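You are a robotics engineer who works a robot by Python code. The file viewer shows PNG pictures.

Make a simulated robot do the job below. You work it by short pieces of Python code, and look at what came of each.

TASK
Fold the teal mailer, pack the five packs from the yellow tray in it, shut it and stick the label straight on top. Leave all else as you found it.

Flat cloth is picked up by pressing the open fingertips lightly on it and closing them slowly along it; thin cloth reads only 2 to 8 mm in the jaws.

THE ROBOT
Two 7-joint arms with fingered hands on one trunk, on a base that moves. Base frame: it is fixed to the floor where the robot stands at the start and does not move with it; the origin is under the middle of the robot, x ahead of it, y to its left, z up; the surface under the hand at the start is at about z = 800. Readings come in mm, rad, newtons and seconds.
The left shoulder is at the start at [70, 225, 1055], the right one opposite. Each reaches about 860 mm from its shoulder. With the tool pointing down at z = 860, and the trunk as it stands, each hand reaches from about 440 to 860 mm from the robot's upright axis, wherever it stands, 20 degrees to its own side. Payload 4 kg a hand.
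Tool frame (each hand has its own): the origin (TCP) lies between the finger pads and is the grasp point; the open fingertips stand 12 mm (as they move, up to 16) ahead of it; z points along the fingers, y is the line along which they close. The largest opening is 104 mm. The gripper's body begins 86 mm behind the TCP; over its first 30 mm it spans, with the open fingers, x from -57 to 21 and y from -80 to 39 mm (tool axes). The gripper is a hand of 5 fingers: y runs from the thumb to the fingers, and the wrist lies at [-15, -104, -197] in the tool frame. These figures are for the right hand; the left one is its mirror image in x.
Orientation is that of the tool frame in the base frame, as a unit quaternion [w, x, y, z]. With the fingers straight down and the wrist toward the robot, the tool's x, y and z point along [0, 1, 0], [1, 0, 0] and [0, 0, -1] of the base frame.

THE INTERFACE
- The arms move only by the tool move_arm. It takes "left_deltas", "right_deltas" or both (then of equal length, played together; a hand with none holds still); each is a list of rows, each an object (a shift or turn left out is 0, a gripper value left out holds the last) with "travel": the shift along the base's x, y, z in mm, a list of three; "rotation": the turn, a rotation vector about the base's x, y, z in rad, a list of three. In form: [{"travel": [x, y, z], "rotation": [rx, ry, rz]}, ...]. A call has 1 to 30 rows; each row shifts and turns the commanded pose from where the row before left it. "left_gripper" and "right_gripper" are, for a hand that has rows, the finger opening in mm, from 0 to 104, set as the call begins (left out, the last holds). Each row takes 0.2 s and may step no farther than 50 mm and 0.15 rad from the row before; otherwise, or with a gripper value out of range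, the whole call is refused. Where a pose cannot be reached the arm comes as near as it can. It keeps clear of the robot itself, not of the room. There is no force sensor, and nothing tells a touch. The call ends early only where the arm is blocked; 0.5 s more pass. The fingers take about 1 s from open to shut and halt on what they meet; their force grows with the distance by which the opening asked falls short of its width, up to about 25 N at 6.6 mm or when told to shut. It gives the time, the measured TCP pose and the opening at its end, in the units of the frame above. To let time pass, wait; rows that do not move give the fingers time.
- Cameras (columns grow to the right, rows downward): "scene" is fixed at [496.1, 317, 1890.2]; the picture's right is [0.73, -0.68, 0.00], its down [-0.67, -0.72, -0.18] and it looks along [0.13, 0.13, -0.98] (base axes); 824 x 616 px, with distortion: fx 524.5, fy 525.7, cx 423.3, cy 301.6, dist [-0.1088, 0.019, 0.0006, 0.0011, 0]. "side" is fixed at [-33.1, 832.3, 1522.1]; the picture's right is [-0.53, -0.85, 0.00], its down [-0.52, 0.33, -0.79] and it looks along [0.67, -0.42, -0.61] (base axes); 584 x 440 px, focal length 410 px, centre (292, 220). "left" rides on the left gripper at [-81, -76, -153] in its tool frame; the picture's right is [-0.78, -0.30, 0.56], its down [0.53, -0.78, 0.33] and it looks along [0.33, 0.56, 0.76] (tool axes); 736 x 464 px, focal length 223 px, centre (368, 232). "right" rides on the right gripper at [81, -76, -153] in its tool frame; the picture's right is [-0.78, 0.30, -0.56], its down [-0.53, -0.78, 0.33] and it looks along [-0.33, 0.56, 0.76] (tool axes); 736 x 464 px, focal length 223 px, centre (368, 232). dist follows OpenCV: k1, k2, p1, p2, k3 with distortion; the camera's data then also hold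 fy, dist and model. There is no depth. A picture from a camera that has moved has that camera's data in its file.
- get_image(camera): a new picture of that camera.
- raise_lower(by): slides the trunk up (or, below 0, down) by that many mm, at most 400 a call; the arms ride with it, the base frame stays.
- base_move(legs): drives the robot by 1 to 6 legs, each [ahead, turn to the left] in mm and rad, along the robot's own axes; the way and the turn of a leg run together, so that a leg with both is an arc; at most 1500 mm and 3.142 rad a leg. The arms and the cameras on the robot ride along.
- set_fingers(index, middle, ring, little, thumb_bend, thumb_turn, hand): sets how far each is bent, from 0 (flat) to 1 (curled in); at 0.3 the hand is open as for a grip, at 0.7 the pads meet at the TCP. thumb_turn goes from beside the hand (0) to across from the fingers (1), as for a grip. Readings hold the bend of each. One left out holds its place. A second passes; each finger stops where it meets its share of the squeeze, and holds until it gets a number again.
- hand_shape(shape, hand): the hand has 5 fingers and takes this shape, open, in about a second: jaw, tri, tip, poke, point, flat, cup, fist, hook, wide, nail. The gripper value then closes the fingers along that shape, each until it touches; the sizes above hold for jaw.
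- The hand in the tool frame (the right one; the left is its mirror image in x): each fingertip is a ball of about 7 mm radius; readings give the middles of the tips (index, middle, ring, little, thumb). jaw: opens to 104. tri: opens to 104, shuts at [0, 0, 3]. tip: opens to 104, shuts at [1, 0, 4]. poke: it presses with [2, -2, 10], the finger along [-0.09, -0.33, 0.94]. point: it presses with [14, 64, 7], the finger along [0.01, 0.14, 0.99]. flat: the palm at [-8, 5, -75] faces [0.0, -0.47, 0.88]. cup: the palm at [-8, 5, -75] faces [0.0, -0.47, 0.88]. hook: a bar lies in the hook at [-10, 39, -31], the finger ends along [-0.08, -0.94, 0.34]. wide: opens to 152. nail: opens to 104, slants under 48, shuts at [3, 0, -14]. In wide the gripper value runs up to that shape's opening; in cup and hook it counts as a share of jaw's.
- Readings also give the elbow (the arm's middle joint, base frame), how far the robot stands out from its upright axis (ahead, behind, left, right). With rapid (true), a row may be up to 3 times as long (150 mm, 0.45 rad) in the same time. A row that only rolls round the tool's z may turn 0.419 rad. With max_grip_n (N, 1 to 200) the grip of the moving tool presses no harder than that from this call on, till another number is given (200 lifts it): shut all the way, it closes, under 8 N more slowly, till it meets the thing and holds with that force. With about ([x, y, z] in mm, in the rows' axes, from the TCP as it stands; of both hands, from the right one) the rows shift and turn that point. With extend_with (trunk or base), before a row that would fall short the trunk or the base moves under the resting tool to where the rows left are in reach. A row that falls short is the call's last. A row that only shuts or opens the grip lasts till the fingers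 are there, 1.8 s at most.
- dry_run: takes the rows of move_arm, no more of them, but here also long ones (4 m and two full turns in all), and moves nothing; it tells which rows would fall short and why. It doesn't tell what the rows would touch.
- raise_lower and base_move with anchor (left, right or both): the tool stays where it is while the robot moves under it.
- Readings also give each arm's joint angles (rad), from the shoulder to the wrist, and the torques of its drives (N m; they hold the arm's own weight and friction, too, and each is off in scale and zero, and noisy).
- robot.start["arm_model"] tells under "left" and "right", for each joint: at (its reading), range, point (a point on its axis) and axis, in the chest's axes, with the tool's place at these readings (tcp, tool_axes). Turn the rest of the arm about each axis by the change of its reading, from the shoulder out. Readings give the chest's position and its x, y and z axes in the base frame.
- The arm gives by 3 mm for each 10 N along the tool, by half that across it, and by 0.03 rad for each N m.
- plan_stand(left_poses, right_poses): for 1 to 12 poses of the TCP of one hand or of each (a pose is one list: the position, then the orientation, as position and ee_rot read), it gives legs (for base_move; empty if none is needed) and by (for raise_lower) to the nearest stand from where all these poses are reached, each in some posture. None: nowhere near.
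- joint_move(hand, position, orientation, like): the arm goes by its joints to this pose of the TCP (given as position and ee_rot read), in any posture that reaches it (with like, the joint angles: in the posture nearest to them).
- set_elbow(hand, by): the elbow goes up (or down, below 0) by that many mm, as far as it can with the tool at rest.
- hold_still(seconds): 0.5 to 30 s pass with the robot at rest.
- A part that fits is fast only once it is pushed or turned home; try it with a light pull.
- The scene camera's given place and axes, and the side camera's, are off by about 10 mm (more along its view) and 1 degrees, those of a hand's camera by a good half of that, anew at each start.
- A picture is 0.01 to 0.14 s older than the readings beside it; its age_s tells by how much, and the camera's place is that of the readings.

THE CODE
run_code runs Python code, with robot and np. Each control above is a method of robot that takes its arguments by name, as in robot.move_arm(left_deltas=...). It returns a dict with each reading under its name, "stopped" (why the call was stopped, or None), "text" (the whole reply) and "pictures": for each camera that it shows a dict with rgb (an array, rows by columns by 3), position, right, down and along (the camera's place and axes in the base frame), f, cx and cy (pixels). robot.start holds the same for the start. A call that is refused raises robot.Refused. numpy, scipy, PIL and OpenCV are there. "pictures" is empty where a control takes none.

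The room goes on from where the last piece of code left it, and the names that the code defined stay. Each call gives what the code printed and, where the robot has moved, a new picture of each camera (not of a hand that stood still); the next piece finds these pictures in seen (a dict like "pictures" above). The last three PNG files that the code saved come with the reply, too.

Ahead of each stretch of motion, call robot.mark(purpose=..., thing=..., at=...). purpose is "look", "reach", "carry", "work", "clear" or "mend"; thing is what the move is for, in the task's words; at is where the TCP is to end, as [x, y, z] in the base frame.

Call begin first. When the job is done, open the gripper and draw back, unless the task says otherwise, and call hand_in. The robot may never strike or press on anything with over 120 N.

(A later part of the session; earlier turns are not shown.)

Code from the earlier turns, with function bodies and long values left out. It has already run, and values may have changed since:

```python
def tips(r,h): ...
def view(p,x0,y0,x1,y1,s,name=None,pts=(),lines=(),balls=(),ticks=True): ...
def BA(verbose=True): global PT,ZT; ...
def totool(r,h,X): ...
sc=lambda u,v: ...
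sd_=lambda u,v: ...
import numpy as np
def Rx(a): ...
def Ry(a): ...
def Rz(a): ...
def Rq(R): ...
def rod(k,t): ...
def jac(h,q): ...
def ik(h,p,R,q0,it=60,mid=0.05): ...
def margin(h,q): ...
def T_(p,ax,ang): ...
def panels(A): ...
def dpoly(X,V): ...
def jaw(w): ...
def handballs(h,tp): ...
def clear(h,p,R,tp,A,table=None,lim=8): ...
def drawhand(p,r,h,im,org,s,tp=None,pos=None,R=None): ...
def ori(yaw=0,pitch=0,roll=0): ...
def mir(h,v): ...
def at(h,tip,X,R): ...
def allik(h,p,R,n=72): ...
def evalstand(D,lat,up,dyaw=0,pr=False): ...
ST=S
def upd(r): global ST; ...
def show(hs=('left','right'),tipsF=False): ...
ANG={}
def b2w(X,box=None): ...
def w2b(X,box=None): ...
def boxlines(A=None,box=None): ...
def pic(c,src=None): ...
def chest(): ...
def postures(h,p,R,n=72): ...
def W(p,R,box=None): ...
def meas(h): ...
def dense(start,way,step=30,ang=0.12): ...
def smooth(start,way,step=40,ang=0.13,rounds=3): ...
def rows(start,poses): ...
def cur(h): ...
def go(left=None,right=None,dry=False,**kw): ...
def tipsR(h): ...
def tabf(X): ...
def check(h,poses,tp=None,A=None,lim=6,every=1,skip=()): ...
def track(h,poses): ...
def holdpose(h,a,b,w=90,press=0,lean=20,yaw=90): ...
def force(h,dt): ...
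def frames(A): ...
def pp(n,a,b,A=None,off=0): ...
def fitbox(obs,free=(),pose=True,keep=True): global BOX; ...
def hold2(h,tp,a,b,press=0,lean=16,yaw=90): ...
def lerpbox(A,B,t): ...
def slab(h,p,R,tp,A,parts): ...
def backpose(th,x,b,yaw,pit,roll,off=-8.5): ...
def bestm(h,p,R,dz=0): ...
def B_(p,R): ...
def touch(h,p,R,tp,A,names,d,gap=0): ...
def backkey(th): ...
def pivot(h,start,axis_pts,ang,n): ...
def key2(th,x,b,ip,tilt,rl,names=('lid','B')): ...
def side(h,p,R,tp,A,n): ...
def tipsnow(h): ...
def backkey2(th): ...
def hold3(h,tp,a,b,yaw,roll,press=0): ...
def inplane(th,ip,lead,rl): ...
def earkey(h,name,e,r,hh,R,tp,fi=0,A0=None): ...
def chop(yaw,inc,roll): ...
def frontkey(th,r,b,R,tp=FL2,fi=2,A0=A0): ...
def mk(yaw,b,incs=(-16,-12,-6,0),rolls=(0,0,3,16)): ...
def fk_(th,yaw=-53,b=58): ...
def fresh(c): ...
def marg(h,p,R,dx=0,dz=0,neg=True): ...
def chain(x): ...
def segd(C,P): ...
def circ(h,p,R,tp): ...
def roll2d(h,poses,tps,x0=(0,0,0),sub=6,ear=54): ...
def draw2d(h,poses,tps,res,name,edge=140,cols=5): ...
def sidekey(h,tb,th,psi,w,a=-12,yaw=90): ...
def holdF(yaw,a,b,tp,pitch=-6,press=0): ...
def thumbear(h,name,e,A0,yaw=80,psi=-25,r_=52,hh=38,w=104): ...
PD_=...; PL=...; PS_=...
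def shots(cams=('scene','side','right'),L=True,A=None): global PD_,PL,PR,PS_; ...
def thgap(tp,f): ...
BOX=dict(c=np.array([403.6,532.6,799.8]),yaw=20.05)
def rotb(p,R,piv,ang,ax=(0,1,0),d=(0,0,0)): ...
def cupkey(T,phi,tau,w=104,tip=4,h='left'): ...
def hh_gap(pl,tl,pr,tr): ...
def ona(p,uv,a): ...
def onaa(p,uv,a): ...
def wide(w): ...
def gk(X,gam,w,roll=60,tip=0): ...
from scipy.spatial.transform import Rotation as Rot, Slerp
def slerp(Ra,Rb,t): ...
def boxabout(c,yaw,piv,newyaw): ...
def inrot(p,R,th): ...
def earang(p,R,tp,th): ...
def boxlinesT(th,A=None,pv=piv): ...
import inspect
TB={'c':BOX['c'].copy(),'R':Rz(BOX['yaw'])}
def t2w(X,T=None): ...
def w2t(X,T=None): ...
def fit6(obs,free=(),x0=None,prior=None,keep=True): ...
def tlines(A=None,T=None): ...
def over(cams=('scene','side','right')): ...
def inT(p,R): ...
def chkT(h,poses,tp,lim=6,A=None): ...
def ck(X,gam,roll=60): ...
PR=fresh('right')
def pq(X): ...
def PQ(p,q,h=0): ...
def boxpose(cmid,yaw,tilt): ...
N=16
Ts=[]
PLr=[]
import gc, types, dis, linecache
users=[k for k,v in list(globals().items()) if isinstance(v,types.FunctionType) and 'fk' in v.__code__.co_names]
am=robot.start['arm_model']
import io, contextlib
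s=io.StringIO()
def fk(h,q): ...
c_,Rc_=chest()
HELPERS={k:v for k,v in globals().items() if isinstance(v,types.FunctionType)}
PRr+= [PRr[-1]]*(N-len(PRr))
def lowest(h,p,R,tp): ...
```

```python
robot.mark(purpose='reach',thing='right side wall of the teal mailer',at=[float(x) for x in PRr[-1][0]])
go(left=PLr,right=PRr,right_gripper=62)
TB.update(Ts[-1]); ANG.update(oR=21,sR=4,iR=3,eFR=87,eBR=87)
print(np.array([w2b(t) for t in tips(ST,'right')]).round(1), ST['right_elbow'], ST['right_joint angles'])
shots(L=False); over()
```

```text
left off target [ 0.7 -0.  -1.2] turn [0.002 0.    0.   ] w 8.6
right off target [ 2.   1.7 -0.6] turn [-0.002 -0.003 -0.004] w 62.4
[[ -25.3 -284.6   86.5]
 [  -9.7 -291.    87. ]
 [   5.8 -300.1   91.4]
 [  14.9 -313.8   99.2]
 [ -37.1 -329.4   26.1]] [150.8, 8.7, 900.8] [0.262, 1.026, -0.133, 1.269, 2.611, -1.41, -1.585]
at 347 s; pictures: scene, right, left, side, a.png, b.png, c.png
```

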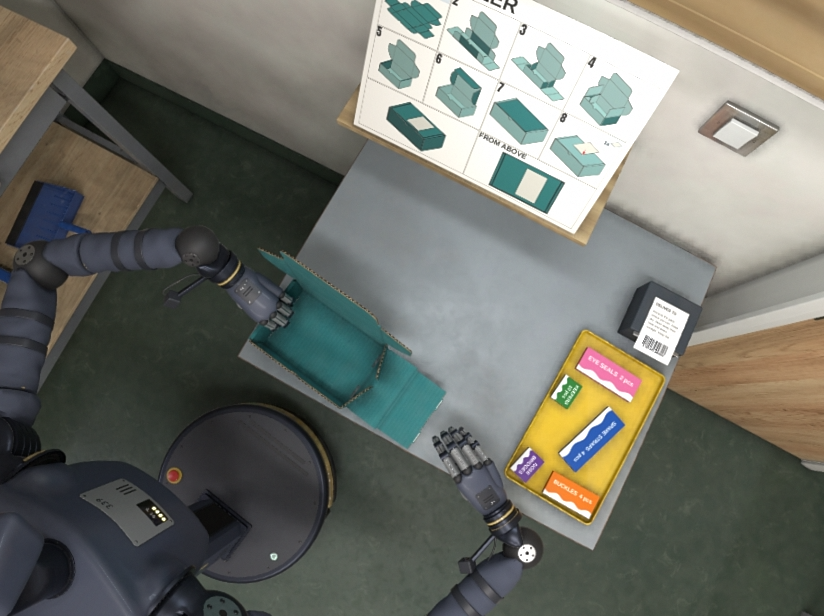

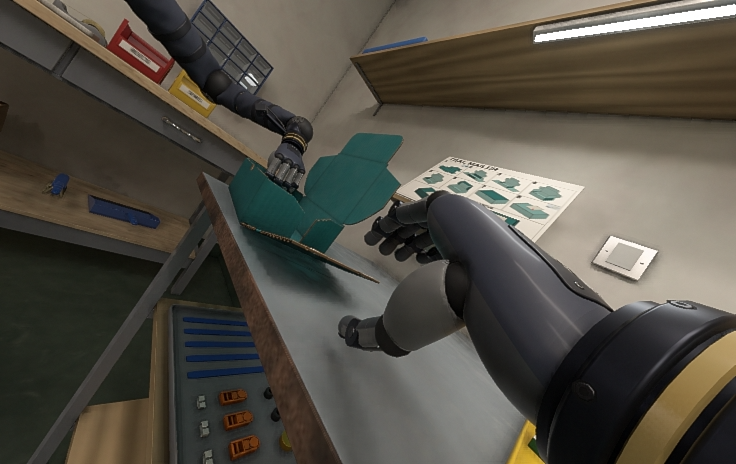

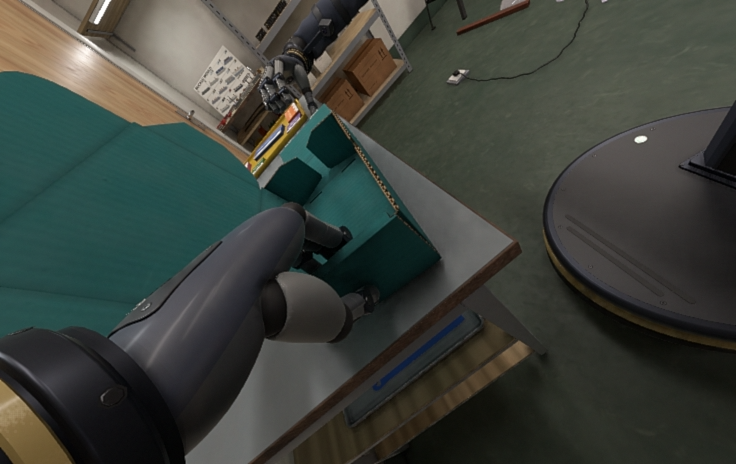

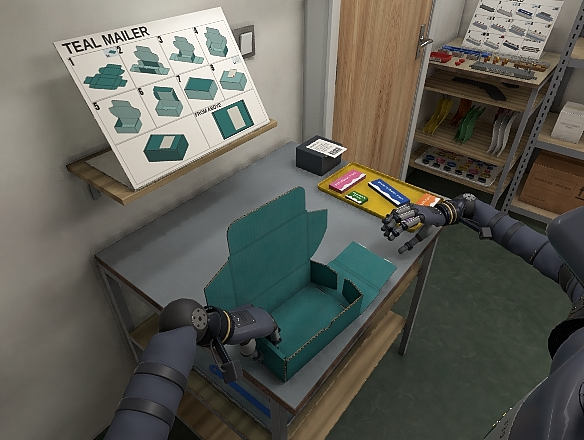

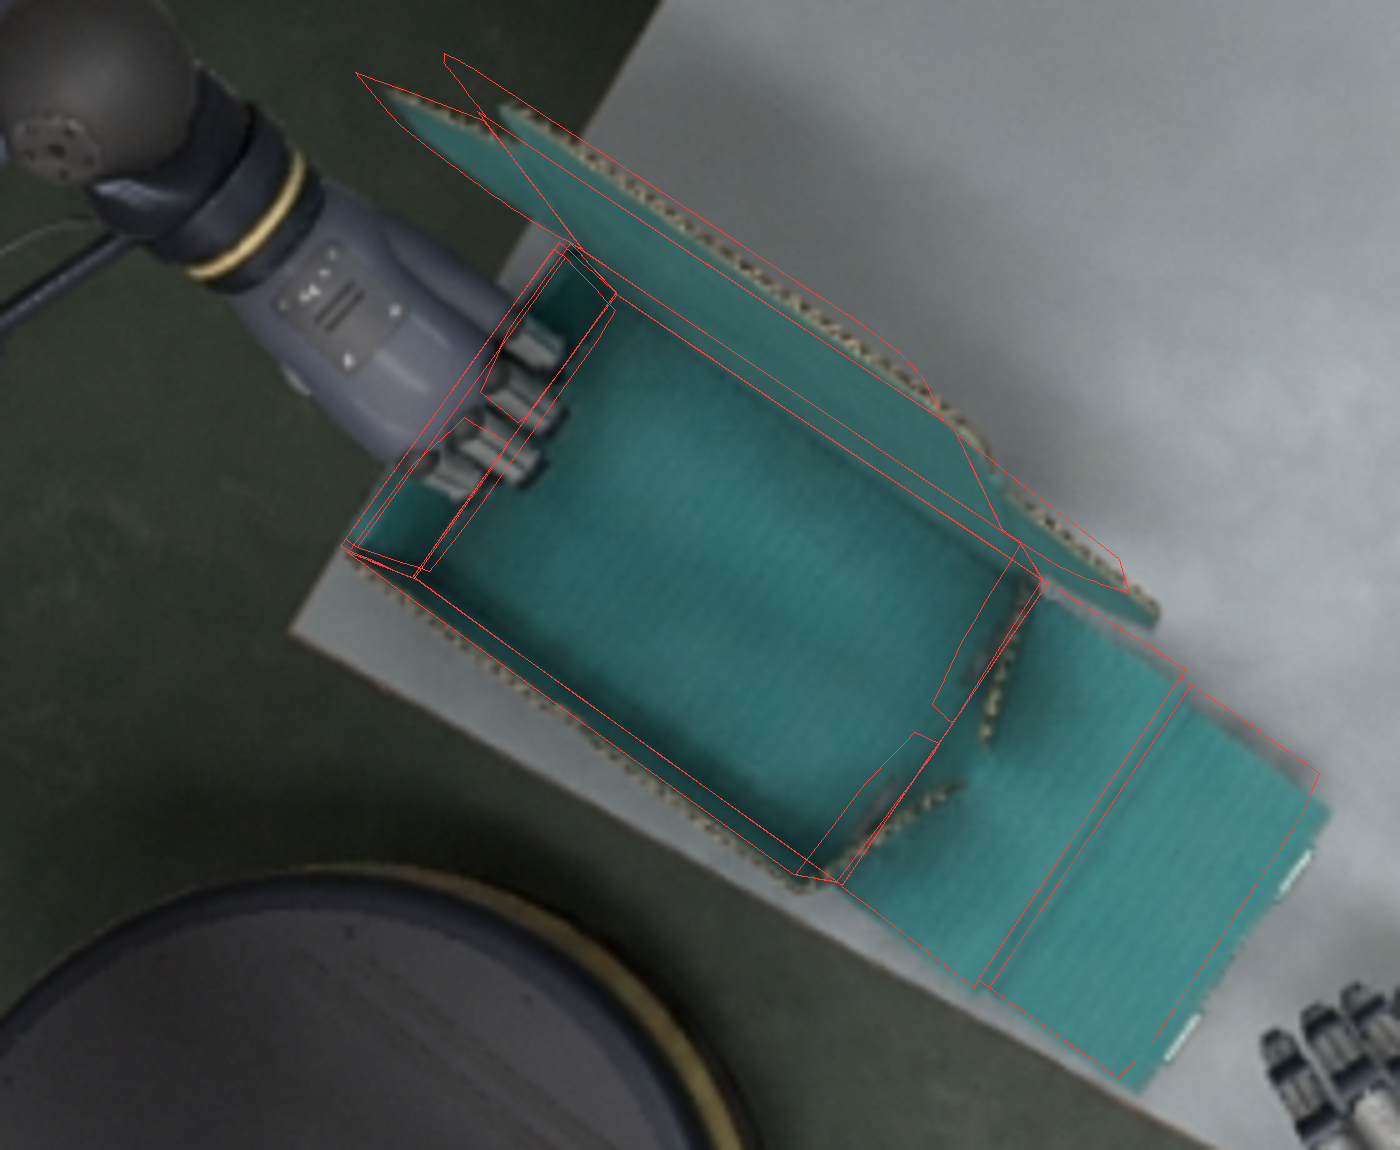

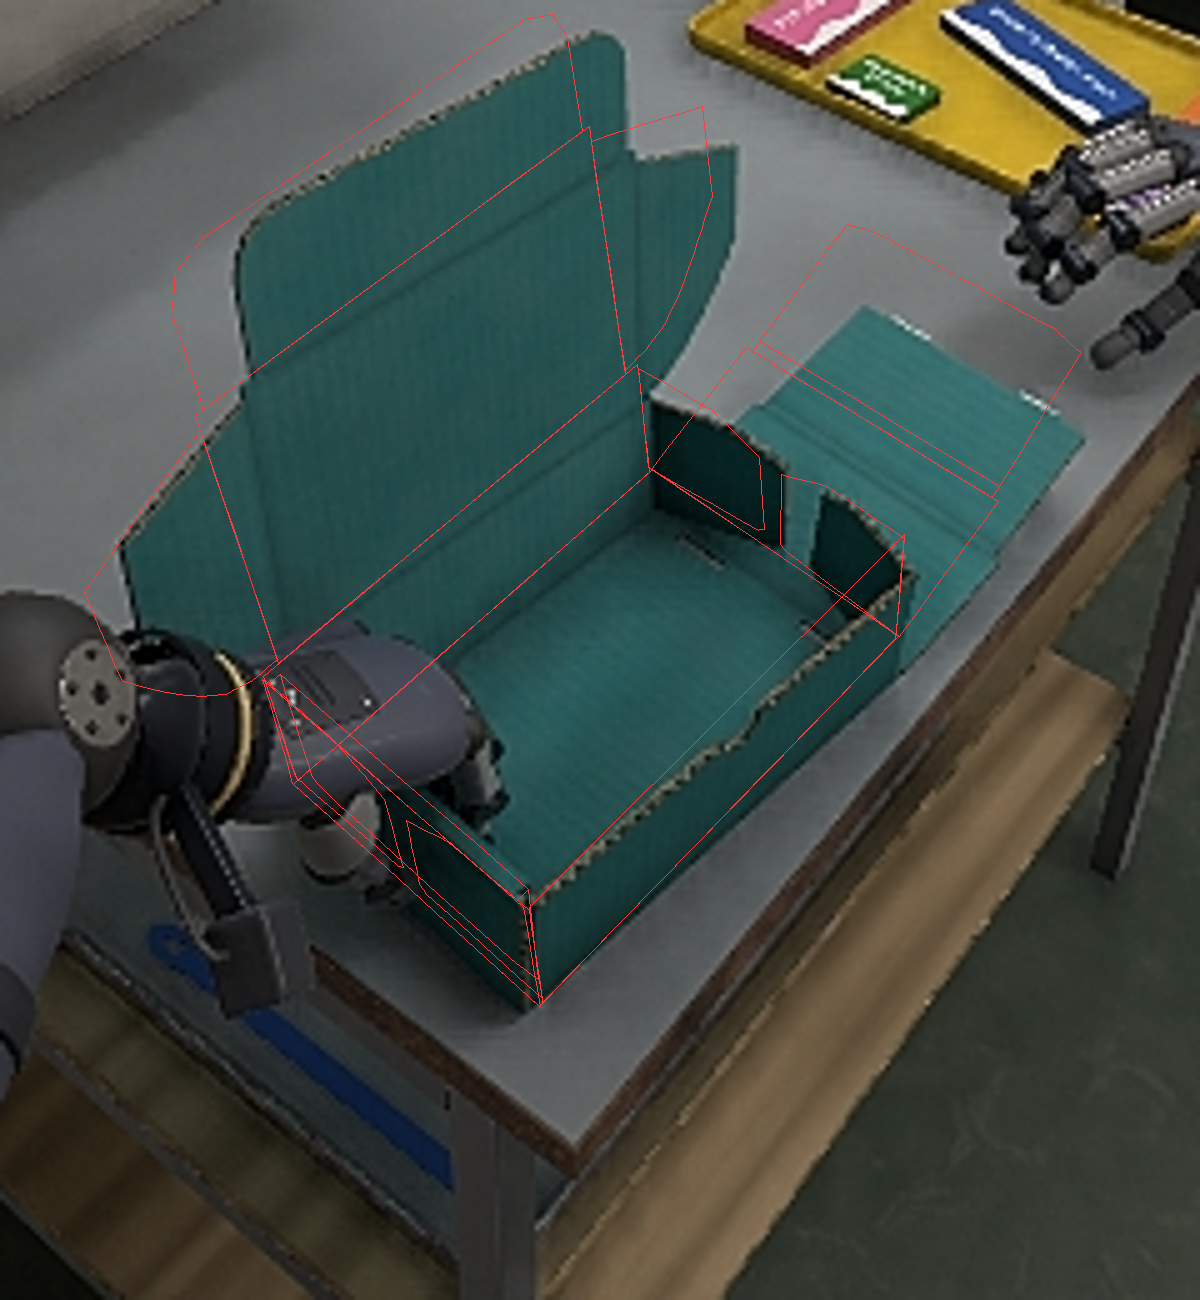

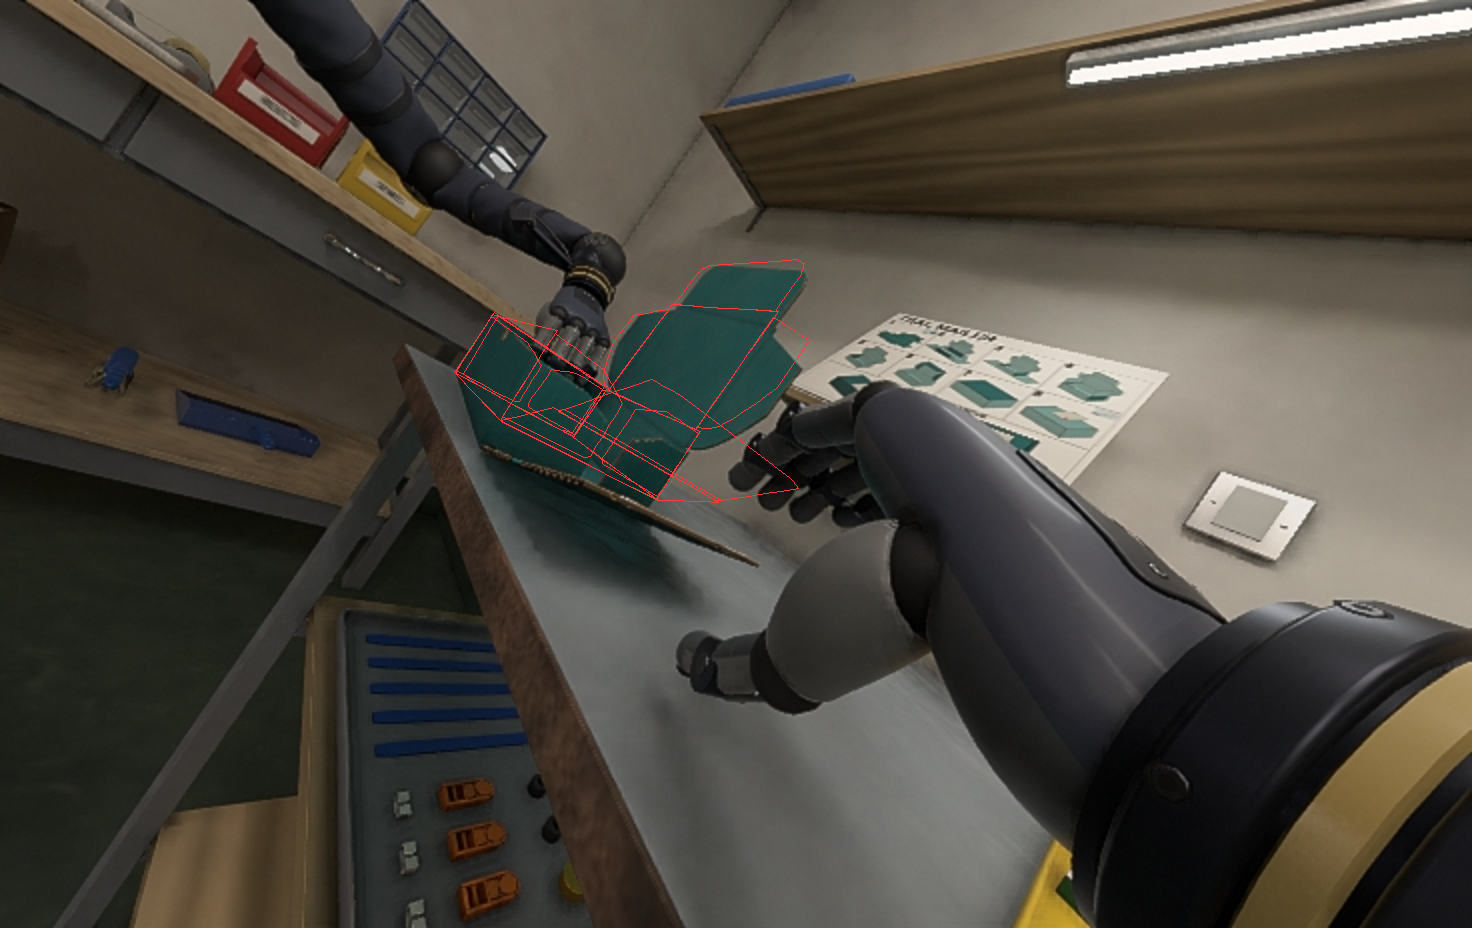

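```python
obs=[(PS_,(180,230),5,[('iR',69,-264,1331,812),('iR',-69,-264,1136,1094),('oR',-72.5,-187,975,995),('oR',72.5,-187,1188,694),('F',-144.5,-110,800,890),('F',-144.5,110,347,556),('eFR',-126,-177.5,962,785),('eBR',126,-177.5,988,748),('B',144.5,-110,1029,568)]),
     (PD_,(180,180),5,[('iR',-69,-264,1086,440),('iR',69,-264,866,305),('F',-144.5,110,531,905),('F',-144.5,-110,912,570),('B',144.5,-110,652,395),('floor',-72,112,527,1010),('floor',-72,-112,898,678),('oR',-72.5,-187,998,567),('eFR',-126,-177.5,822,492),('eBR',126,-177.5,787,470)]),
     (PR,(0,0),2,[('iR',-69,-264,487,451),('iR',69,-264,760,566),('floor',-72,112,457,373)])]
x=fit6(obs,free=('F','B','eFR','eBR','oR','sR'),x0=[*TB['c'],14,0,0])
print('crease ends',t2w([[-72,-112,0],[72,-112,0]]).round(1), 'edge', t2w(pp('iR',0,-264)).round(1), t2w(pp('oR',0,-187)).round(1))
print('left tips',w2t(tips(ST,'left')).round(1))
L=tlines()
view(PD_,295,245,385,325,14,'a.png',lines=L,ticks=False)
view(PD_,295,245,385,325,14,'b.png',ticks=False)
view(PL,240,100,380,240,8,'c.png',ticks=False)
```

```text
pose [427.  531.6 805.8  11.7   1.1  -3.4] {'F': 93.1, 'B': 83.2, 'eFR': 69.9, 'eBR': 69.8, 'oR': 10.3, 'sR': 8.8} res [ 2.5  6.   2.1  2.6  0.5  2.1  2.5  1.5  0.6  5.6  1.7  1.8  2.4  1.6
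  1.9  2.9  4.1  2.8  2.5 19.8  2.6  1.2]
crease ends [[379.5 407.4 799.5]
 [520.2 436.6 808. ]] edge [477.1 278.6 844.2] [464.1 349.4 816.8]
left tips [[-19.6  98.7  25.2]
 [ -2.4  98.8  24.5]
 [ 15.   97.8  28.8]
 [ 30.2  98.2  40.3]
 [-12.2 117.2  25.2]]
at 347 s; pictures: a.png, b.png, c.png
```

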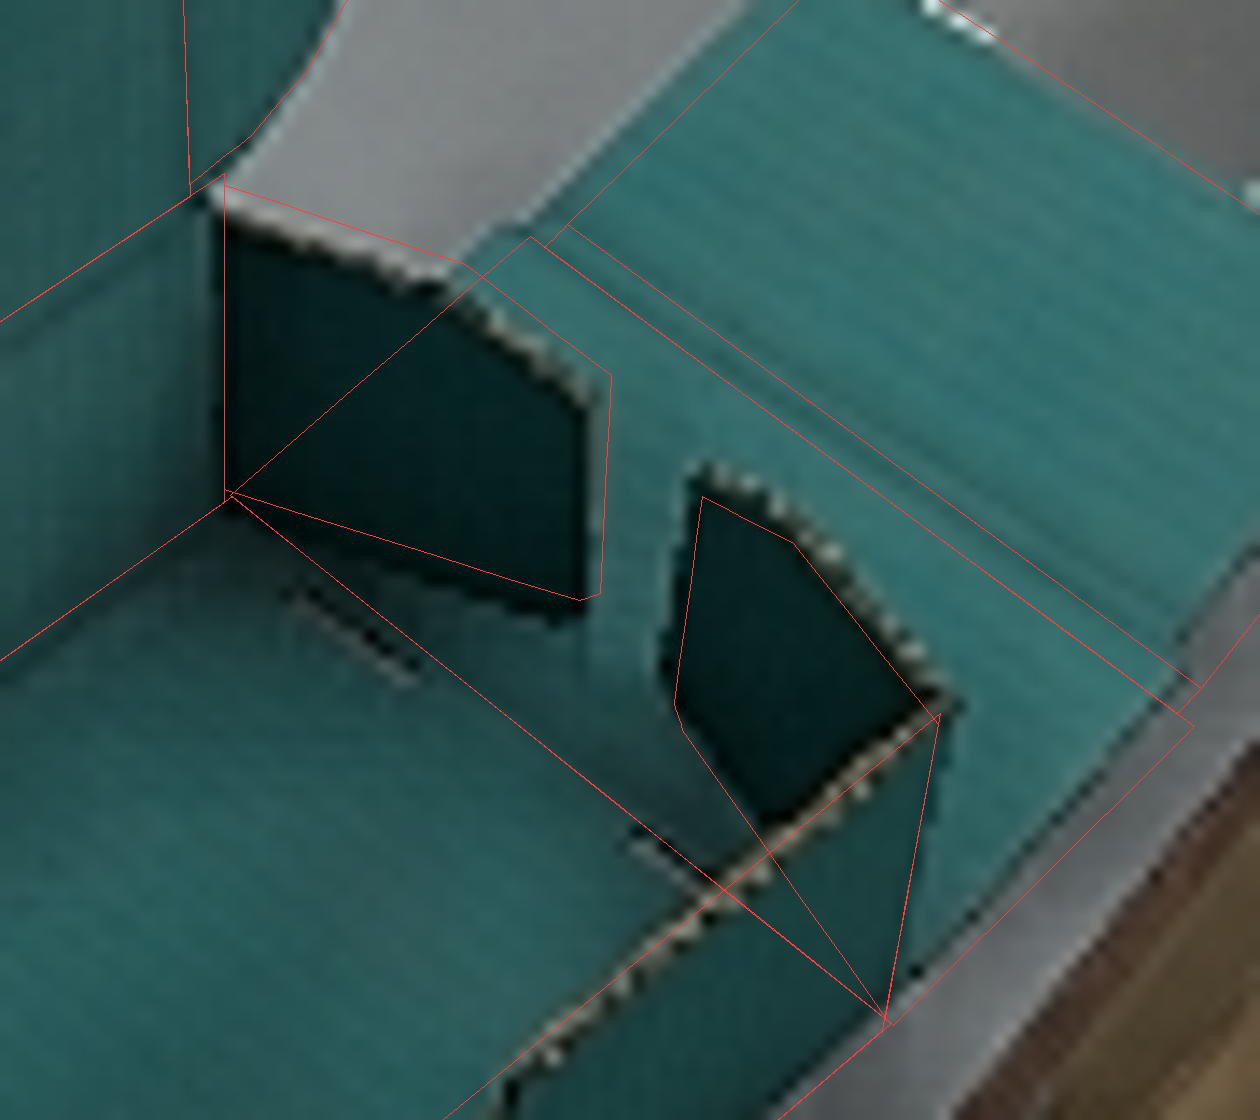

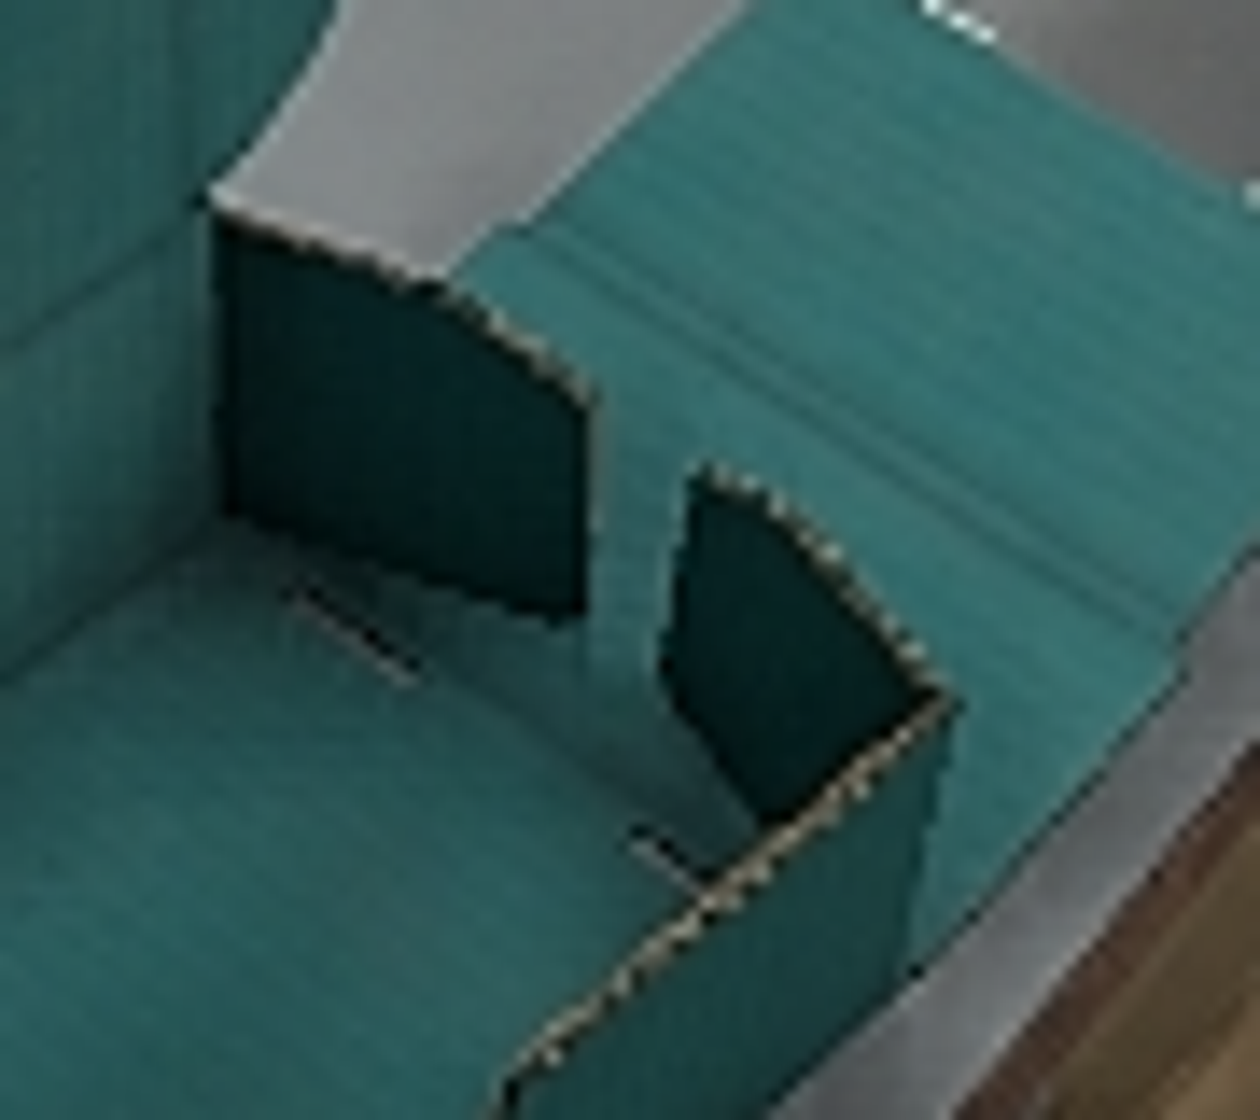

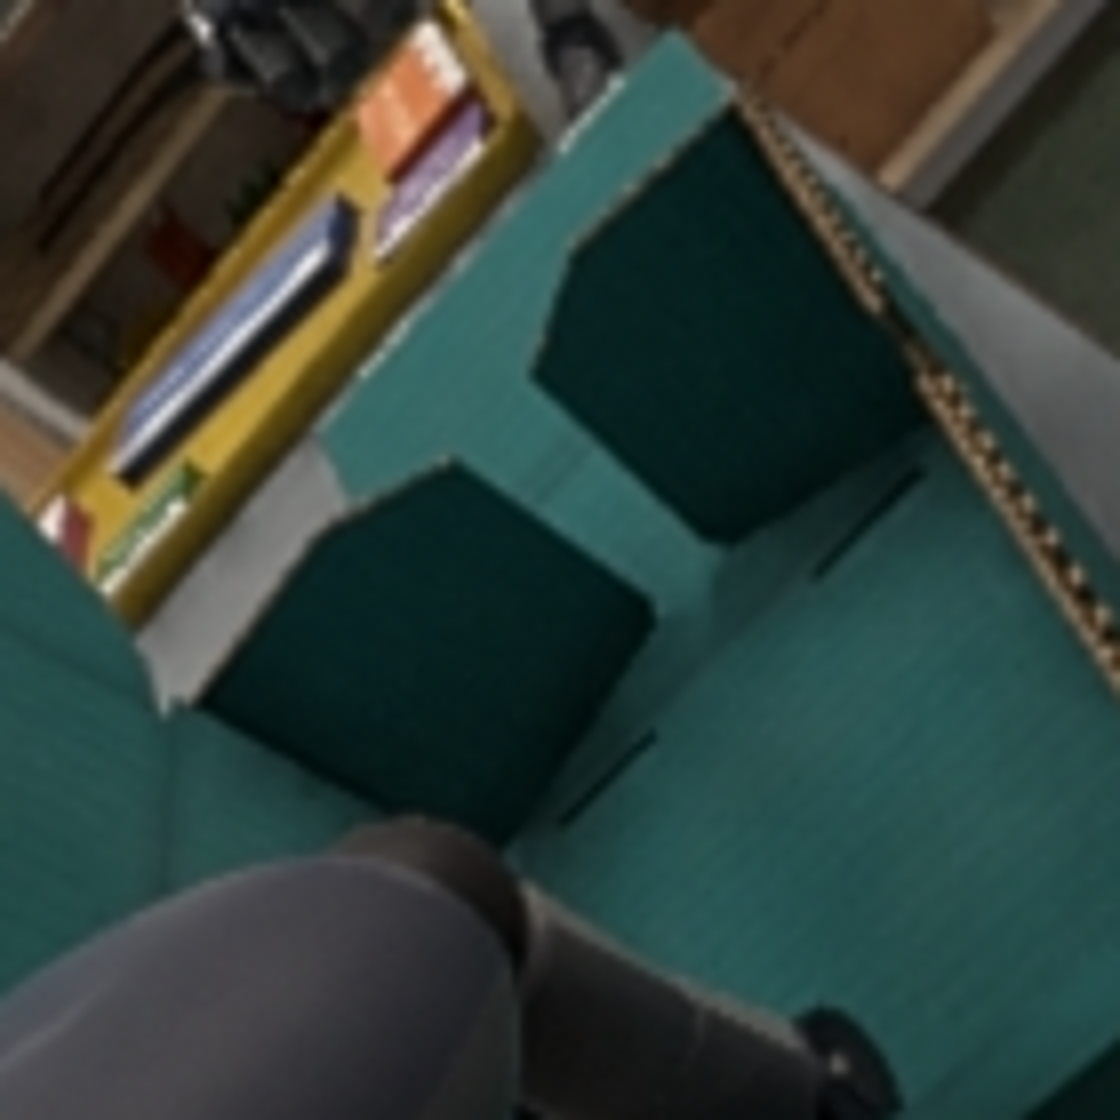

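```python
obs=obs[:2]
ANG.update(F=88,B=88)
x=fit6(obs,free=('F','B','eFR','eBR','oR','sR'),x0=[427,531,800,13,0,0],prior=lambda T,A:[(t2w([-72,112,0],T)[2]-ZT)*.7,(t2w([72,112,0],T)[2]-ZT)*.7])
print('crease ends',t2w([[-72,-112,0],[72,-112,0]]).round(1), 'edge', t2w(pp('iR',0,-264)).round(1), t2w(pp('oR',0,-187)).round(1))
print('left tips',w2t(tips(ST,'left')).round(1)); print(w2t(meas('left')[0]).round(1),Rot.from_matrix(TB['R'].T@meas('left')[1]@ori(-90,0).T).as_rotvec(degrees=True).round(1))
L=tlines()
view(PD_,295,245,385,325,14,'a.png',lines=L,ticks=False)
view(PS_,320,320,460,460,9,'b.png',lines=L,ticks=False)
view(PL,240,100,380,240,8,'c.png',lines=L,ticks=False)
```

```text
pose [ 4.288e+02  5.301e+02  8.013e+02  1.280e+01 -5.000e-01  2.000e-01] {'F': 88.4, 'B': 88.8, 'eFR': 69.6, 'eBR': 69.2, 'oR': 12.8, 'sR': 3.0} res [2.1 1.8 0.8 0.5 0.6 0.9 1.3 1.  0.2 1.3 1.2 0.  0.6 0.8 1.1 0.7 0.5 0.8
 0.9]
crease ends [[383.3 404.9 802.6]
 [523.8 436.8 802. ]] edge [486.  278.8 845.7] [469.8 349.7 820.6]
left tips [[-20.8 100.2  31. ]
 [ -3.6 100.   31.5]
 [ 13.5  98.6  36.9]
 [ 27.9  98.4  49.3]
 [-13.1 118.6  32.1]]
[-12.3 114.   33.3] [-6.8 -1.2 -6.8]
at 347 s; pictures: a.png, b.png, c.png
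```

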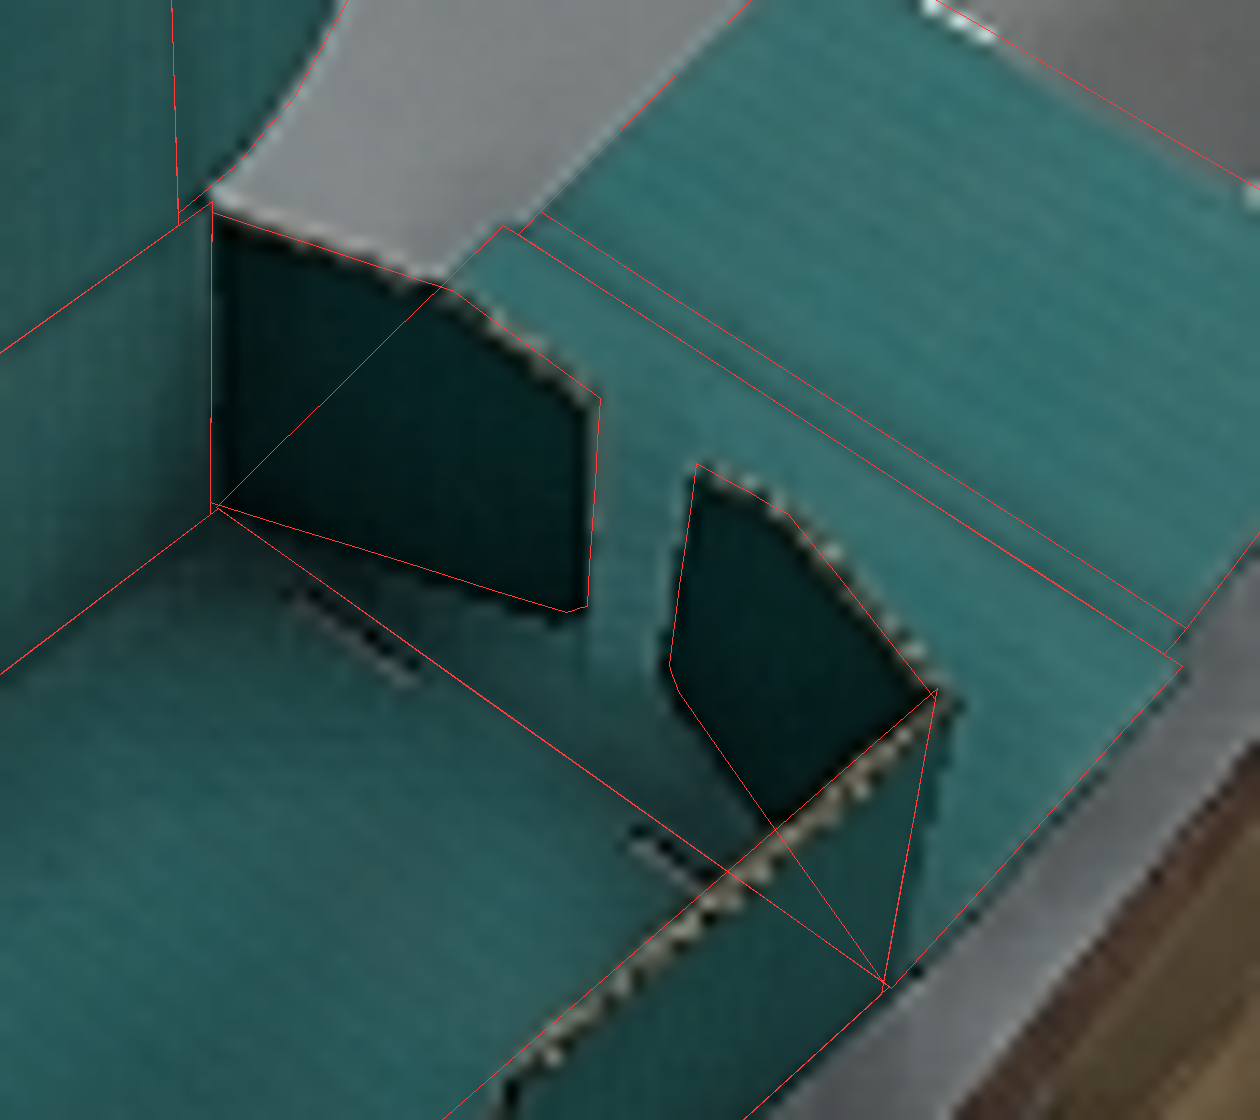

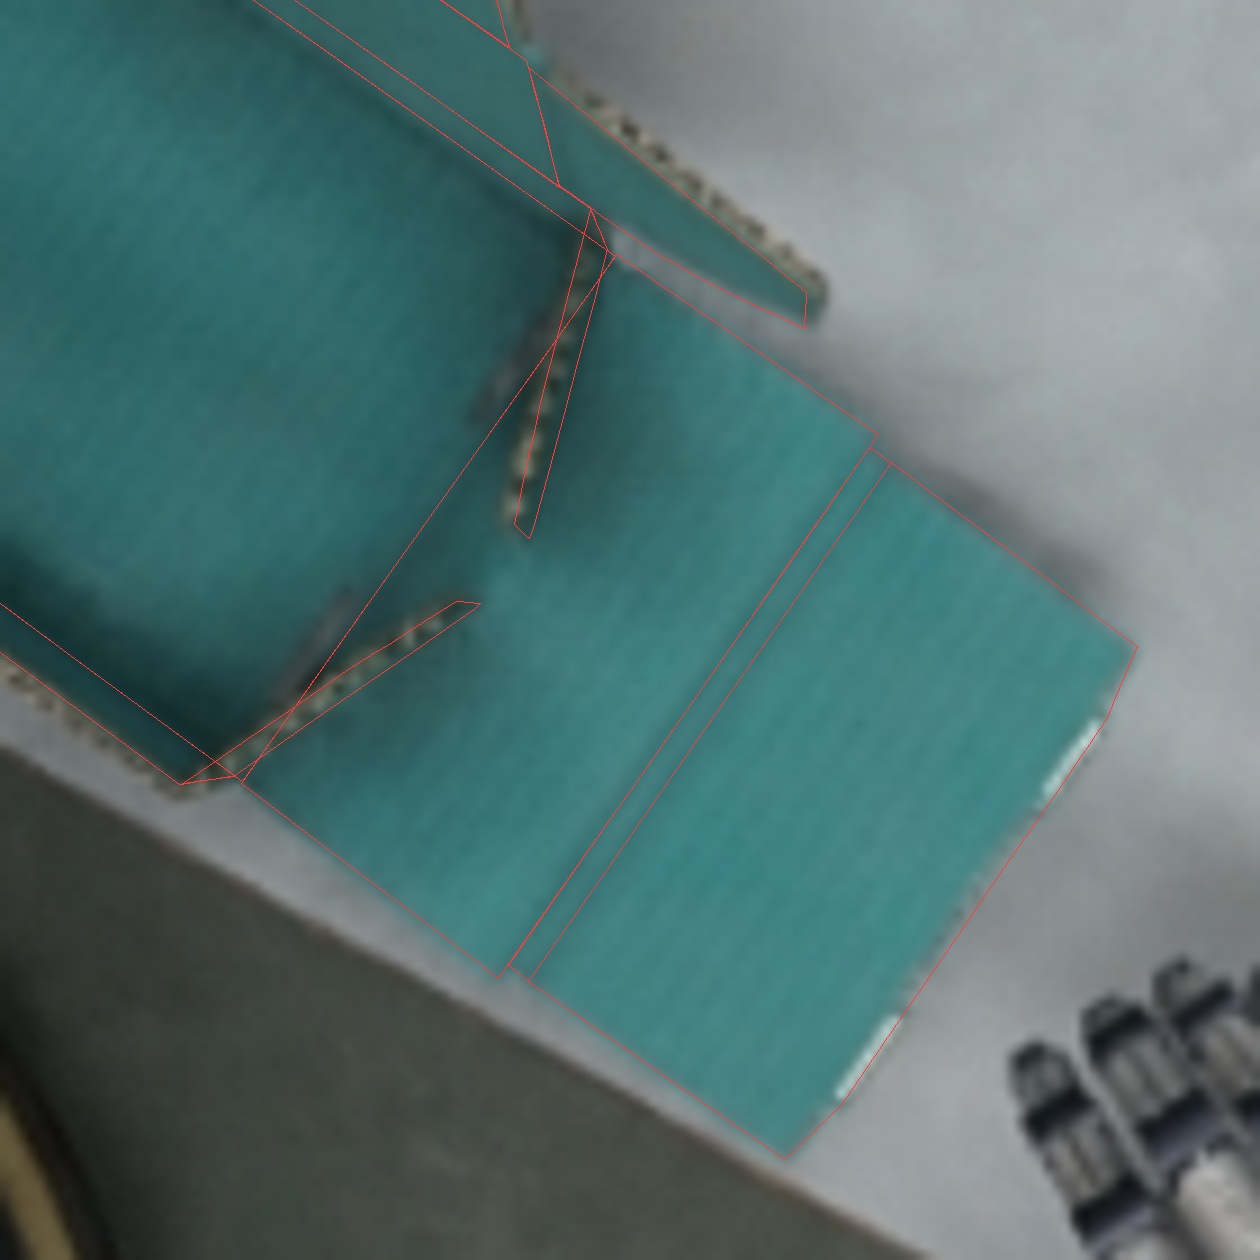

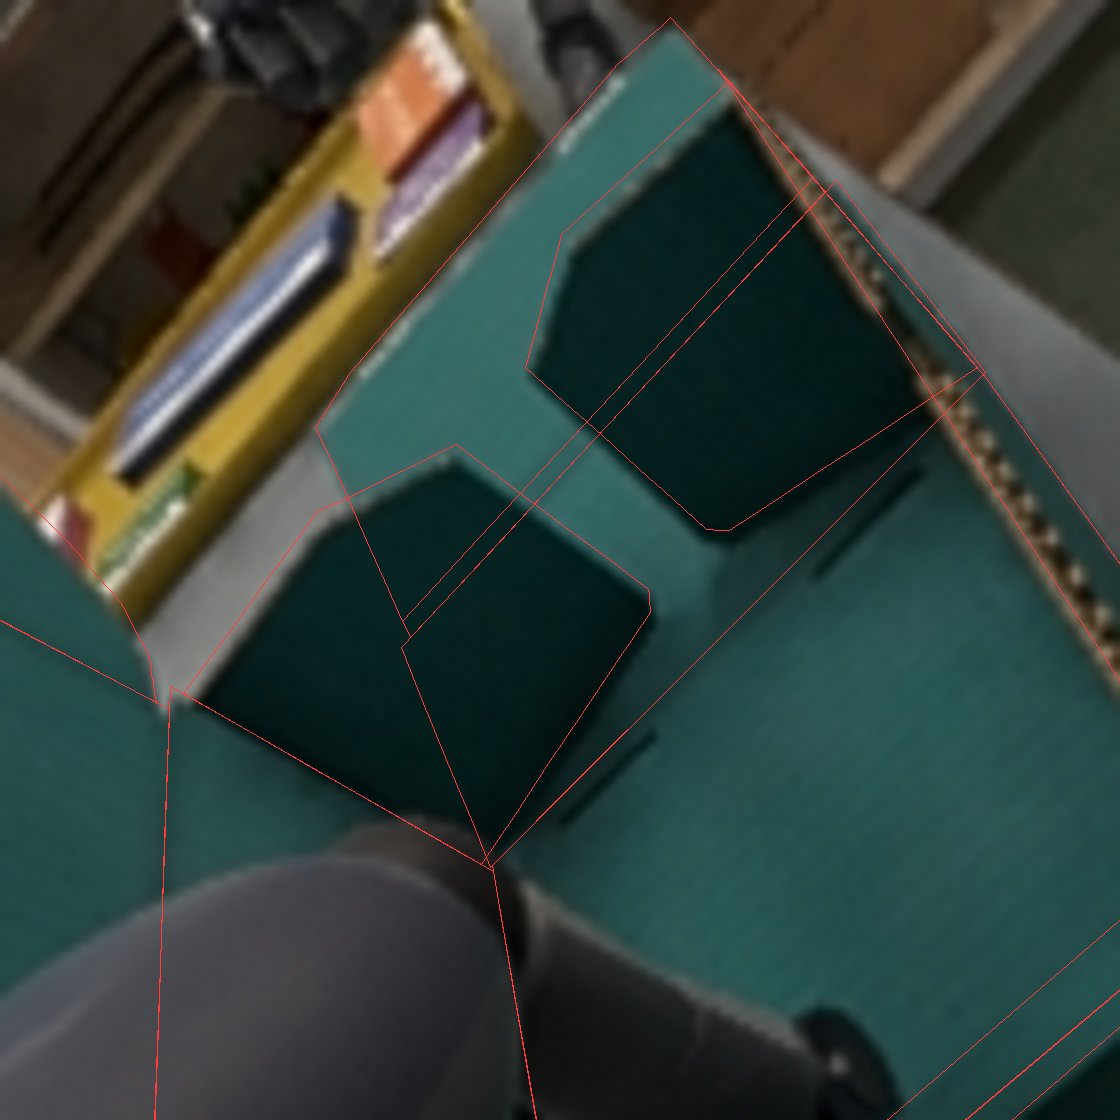

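```python
BOX['c']=np.array([428.8,530.1,ZT]); BOX['yaw']=12.8; TB.update(c=BOX['c'].copy(),R=Rz(12.8))
HK=at('left',jaw(80)[4],(-13,-57,11),ori(-90,24))
print('open',(HK[0]+mir('left',jaw(80))@HK[1].T).round(0).tolist(),clear('left',*HK,jaw(80),ANG,tabf,14))
tpH=np.vstack([jaw(26)[:4],jaw(80)[4]])
for phi in (13,45,55,60):
    print(phi,(HK[0]+mir('left',tpH)@HK[1].T).round(0).tolist(),clear('left',*HK,tpH,dict(ANG,eFR=90,eBR=90,oR=phi),tabf,10))
print('margin',marg('left',*W(*HK))[0])
pL0,RL0=B_(*cur('left'))
way=[(pL0+[0,0,3],RL0),(pL0+[0,-4,92],slerp(RL0,HK[1],0.4)),(HK[0]+[0,2,92],HK[1]),(HK[0]+[0,0,30],HK[1])]
PLr=[W(*way[0])]+smooth(W(*way[0]),[W(*k) for k in way[1:]],step=34,rounds=2)
check('left',PLr[2:],tp=jaw(80),lim=12); track('left',PLr); print(len(PLr))
def thk(phi,r=128,psi=-36,yaw=68,a=-14,gap=9):
    f=np.radians(phi); return at('right',jaw(62)[4],(a,-112-r*np.cos(f)-gap*np.sin(f),r*np.sin(f)-gap*np.cos(f)+1),ori(yaw,90+psi))
T0=at('right',jaw(62)[4],(-14,-236,18),ori(68,90-36))
PRr=dense(cur('right'),[W(*at('right',jaw(62)[4],(-22,-290,19),ori(68,54))),W(*T0)],step=14)
check('right',PRr,tp=jaw(62),lim=12); track('right',PRr); print(len(PRr))
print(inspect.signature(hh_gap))
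```

```text
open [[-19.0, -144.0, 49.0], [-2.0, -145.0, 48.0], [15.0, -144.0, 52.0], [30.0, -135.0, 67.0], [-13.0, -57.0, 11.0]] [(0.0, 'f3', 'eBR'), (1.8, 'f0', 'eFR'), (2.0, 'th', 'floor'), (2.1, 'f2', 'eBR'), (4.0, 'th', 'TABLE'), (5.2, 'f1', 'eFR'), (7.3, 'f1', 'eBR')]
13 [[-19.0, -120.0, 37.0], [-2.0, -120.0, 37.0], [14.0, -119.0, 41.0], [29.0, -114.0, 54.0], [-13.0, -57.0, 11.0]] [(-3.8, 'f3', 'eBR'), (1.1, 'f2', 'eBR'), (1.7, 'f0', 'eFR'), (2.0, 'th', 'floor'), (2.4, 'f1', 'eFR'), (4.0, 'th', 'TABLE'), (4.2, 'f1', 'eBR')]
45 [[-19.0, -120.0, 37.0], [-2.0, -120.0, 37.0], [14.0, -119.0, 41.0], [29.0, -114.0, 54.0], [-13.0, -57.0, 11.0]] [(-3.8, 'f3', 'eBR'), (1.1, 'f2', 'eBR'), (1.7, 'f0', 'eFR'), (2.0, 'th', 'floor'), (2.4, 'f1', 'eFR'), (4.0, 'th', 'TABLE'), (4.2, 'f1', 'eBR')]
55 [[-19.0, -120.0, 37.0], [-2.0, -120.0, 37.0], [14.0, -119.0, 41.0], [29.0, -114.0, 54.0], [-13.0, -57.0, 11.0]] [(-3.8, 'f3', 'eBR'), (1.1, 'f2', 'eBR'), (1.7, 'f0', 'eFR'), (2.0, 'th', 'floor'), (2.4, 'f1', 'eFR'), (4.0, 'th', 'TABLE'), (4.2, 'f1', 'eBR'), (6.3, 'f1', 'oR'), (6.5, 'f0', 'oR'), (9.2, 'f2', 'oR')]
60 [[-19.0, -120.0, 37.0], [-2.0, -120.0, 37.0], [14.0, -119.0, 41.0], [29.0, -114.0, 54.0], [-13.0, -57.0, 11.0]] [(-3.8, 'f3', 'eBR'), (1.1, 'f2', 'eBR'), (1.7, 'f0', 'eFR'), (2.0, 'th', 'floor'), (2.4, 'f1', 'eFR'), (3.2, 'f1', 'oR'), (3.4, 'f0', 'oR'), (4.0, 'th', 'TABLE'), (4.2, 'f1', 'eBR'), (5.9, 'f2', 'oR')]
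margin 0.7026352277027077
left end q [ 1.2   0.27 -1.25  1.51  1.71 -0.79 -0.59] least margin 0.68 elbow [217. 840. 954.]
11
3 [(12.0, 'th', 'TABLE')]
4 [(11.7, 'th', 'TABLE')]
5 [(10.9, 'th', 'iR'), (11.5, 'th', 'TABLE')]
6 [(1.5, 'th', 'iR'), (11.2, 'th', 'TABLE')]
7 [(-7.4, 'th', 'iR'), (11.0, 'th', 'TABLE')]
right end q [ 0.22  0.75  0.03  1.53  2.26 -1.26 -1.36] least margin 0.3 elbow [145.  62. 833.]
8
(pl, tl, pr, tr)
at 347 s; pictures: none, as the robot has not moved
```

```python
HK=at('left',jaw(92)[4],(-13,-57,11),ori(-90,24))
print('open',(HK[0]+mir('left',jaw(92))@HK[1].T).round(0).tolist(),clear('left',*HK,jaw(92),ANG,tabf,14))
way=[(pL0+[0,0,2],RL0),(pL0+[0,-2,100],slerp(RL0,HK[1],0.3)),(HK[0]+[0,2,96],HK[1]),(HK[0]+[0,0,30],HK[1])]
PLr=[W(*way[0])]*2+smooth(W(*way[0]),[W(*k) for k in way[1:]],step=34,rounds=2)
check('left',PLr[2:],tp=jaw(92),lim=12); track('left',PLr)
T0=at('right',jaw(62)[4],(-14,-256,18),ori(68,54))
PRr=dense(cur('right'),[W(*at('right',jaw(62)[4],(-24,-295,20),ori(68,54))),W(*T0)],step=12)
print(len(PLr),len(PRr)); PRr=[cur('right')]*(len(PLr)-len(PRr))+PRr
check('right',PRr,tp=jaw(62),lim=10)
robot.mark(purpose='reach',thing='right ears of the teal mailer',at=[float(x) for x in W(*HK)[0]])
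go(left=PLr,right=PRr,left_gripper=92)
print(np.array([w2b(t) for t in tips(ST,'left')]).round(1)); print(np.array([w2b(t) for t in tips(ST,'right')]).round(1))
shots(cams=('scene','side','left'))
```

```text
open [[-19.0, -155.0, 54.0], [-2.0, -156.0, 53.0], [15.0, -155.0, 57.0], [30.0, -145.0, 72.0], [-13.0, -57.0, 11.0]] [(2.0, 'th', 'floor'), (4.0, 'th', 'TABLE'), (10.8, 'f3', 'eBR'), (11.4, 'f0', 'eFR'), (12.8, 'f2', 'eBR')]
left end q [ 1.2   0.26 -1.25  1.5   1.7  -0.79 -0.58] least margin 0.66 elbow [219. 835. 954.]
12 8
11 [(6.2, 'th', 'iR')]
left off target [-0.3 -0.4 -1.7] turn [ 0.003 -0.003  0.003] w 91.2
right off target [-0.1  3.3 -1.8] turn [-0.001 -0.003 -0.001] w 62.4
[[ -18.8 -155.6   80.6]
 [  -2.  -155.8   80.8]
 [  14.  -154.9   85.5]
 [  27.6 -144.9   96.8]
 [ -13.3  -58.6   39.5]]
[[  -1.4 -207.4   76.8]
 [  14.2 -213.8   77.2]
 [  29.7 -222.8   81.6]
 [  38.9 -236.5   89.4]
 [ -13.1 -252.2   16.3]]
at 351 s; pictures: scene, right, left, side, a.png, b.png, c.png
```

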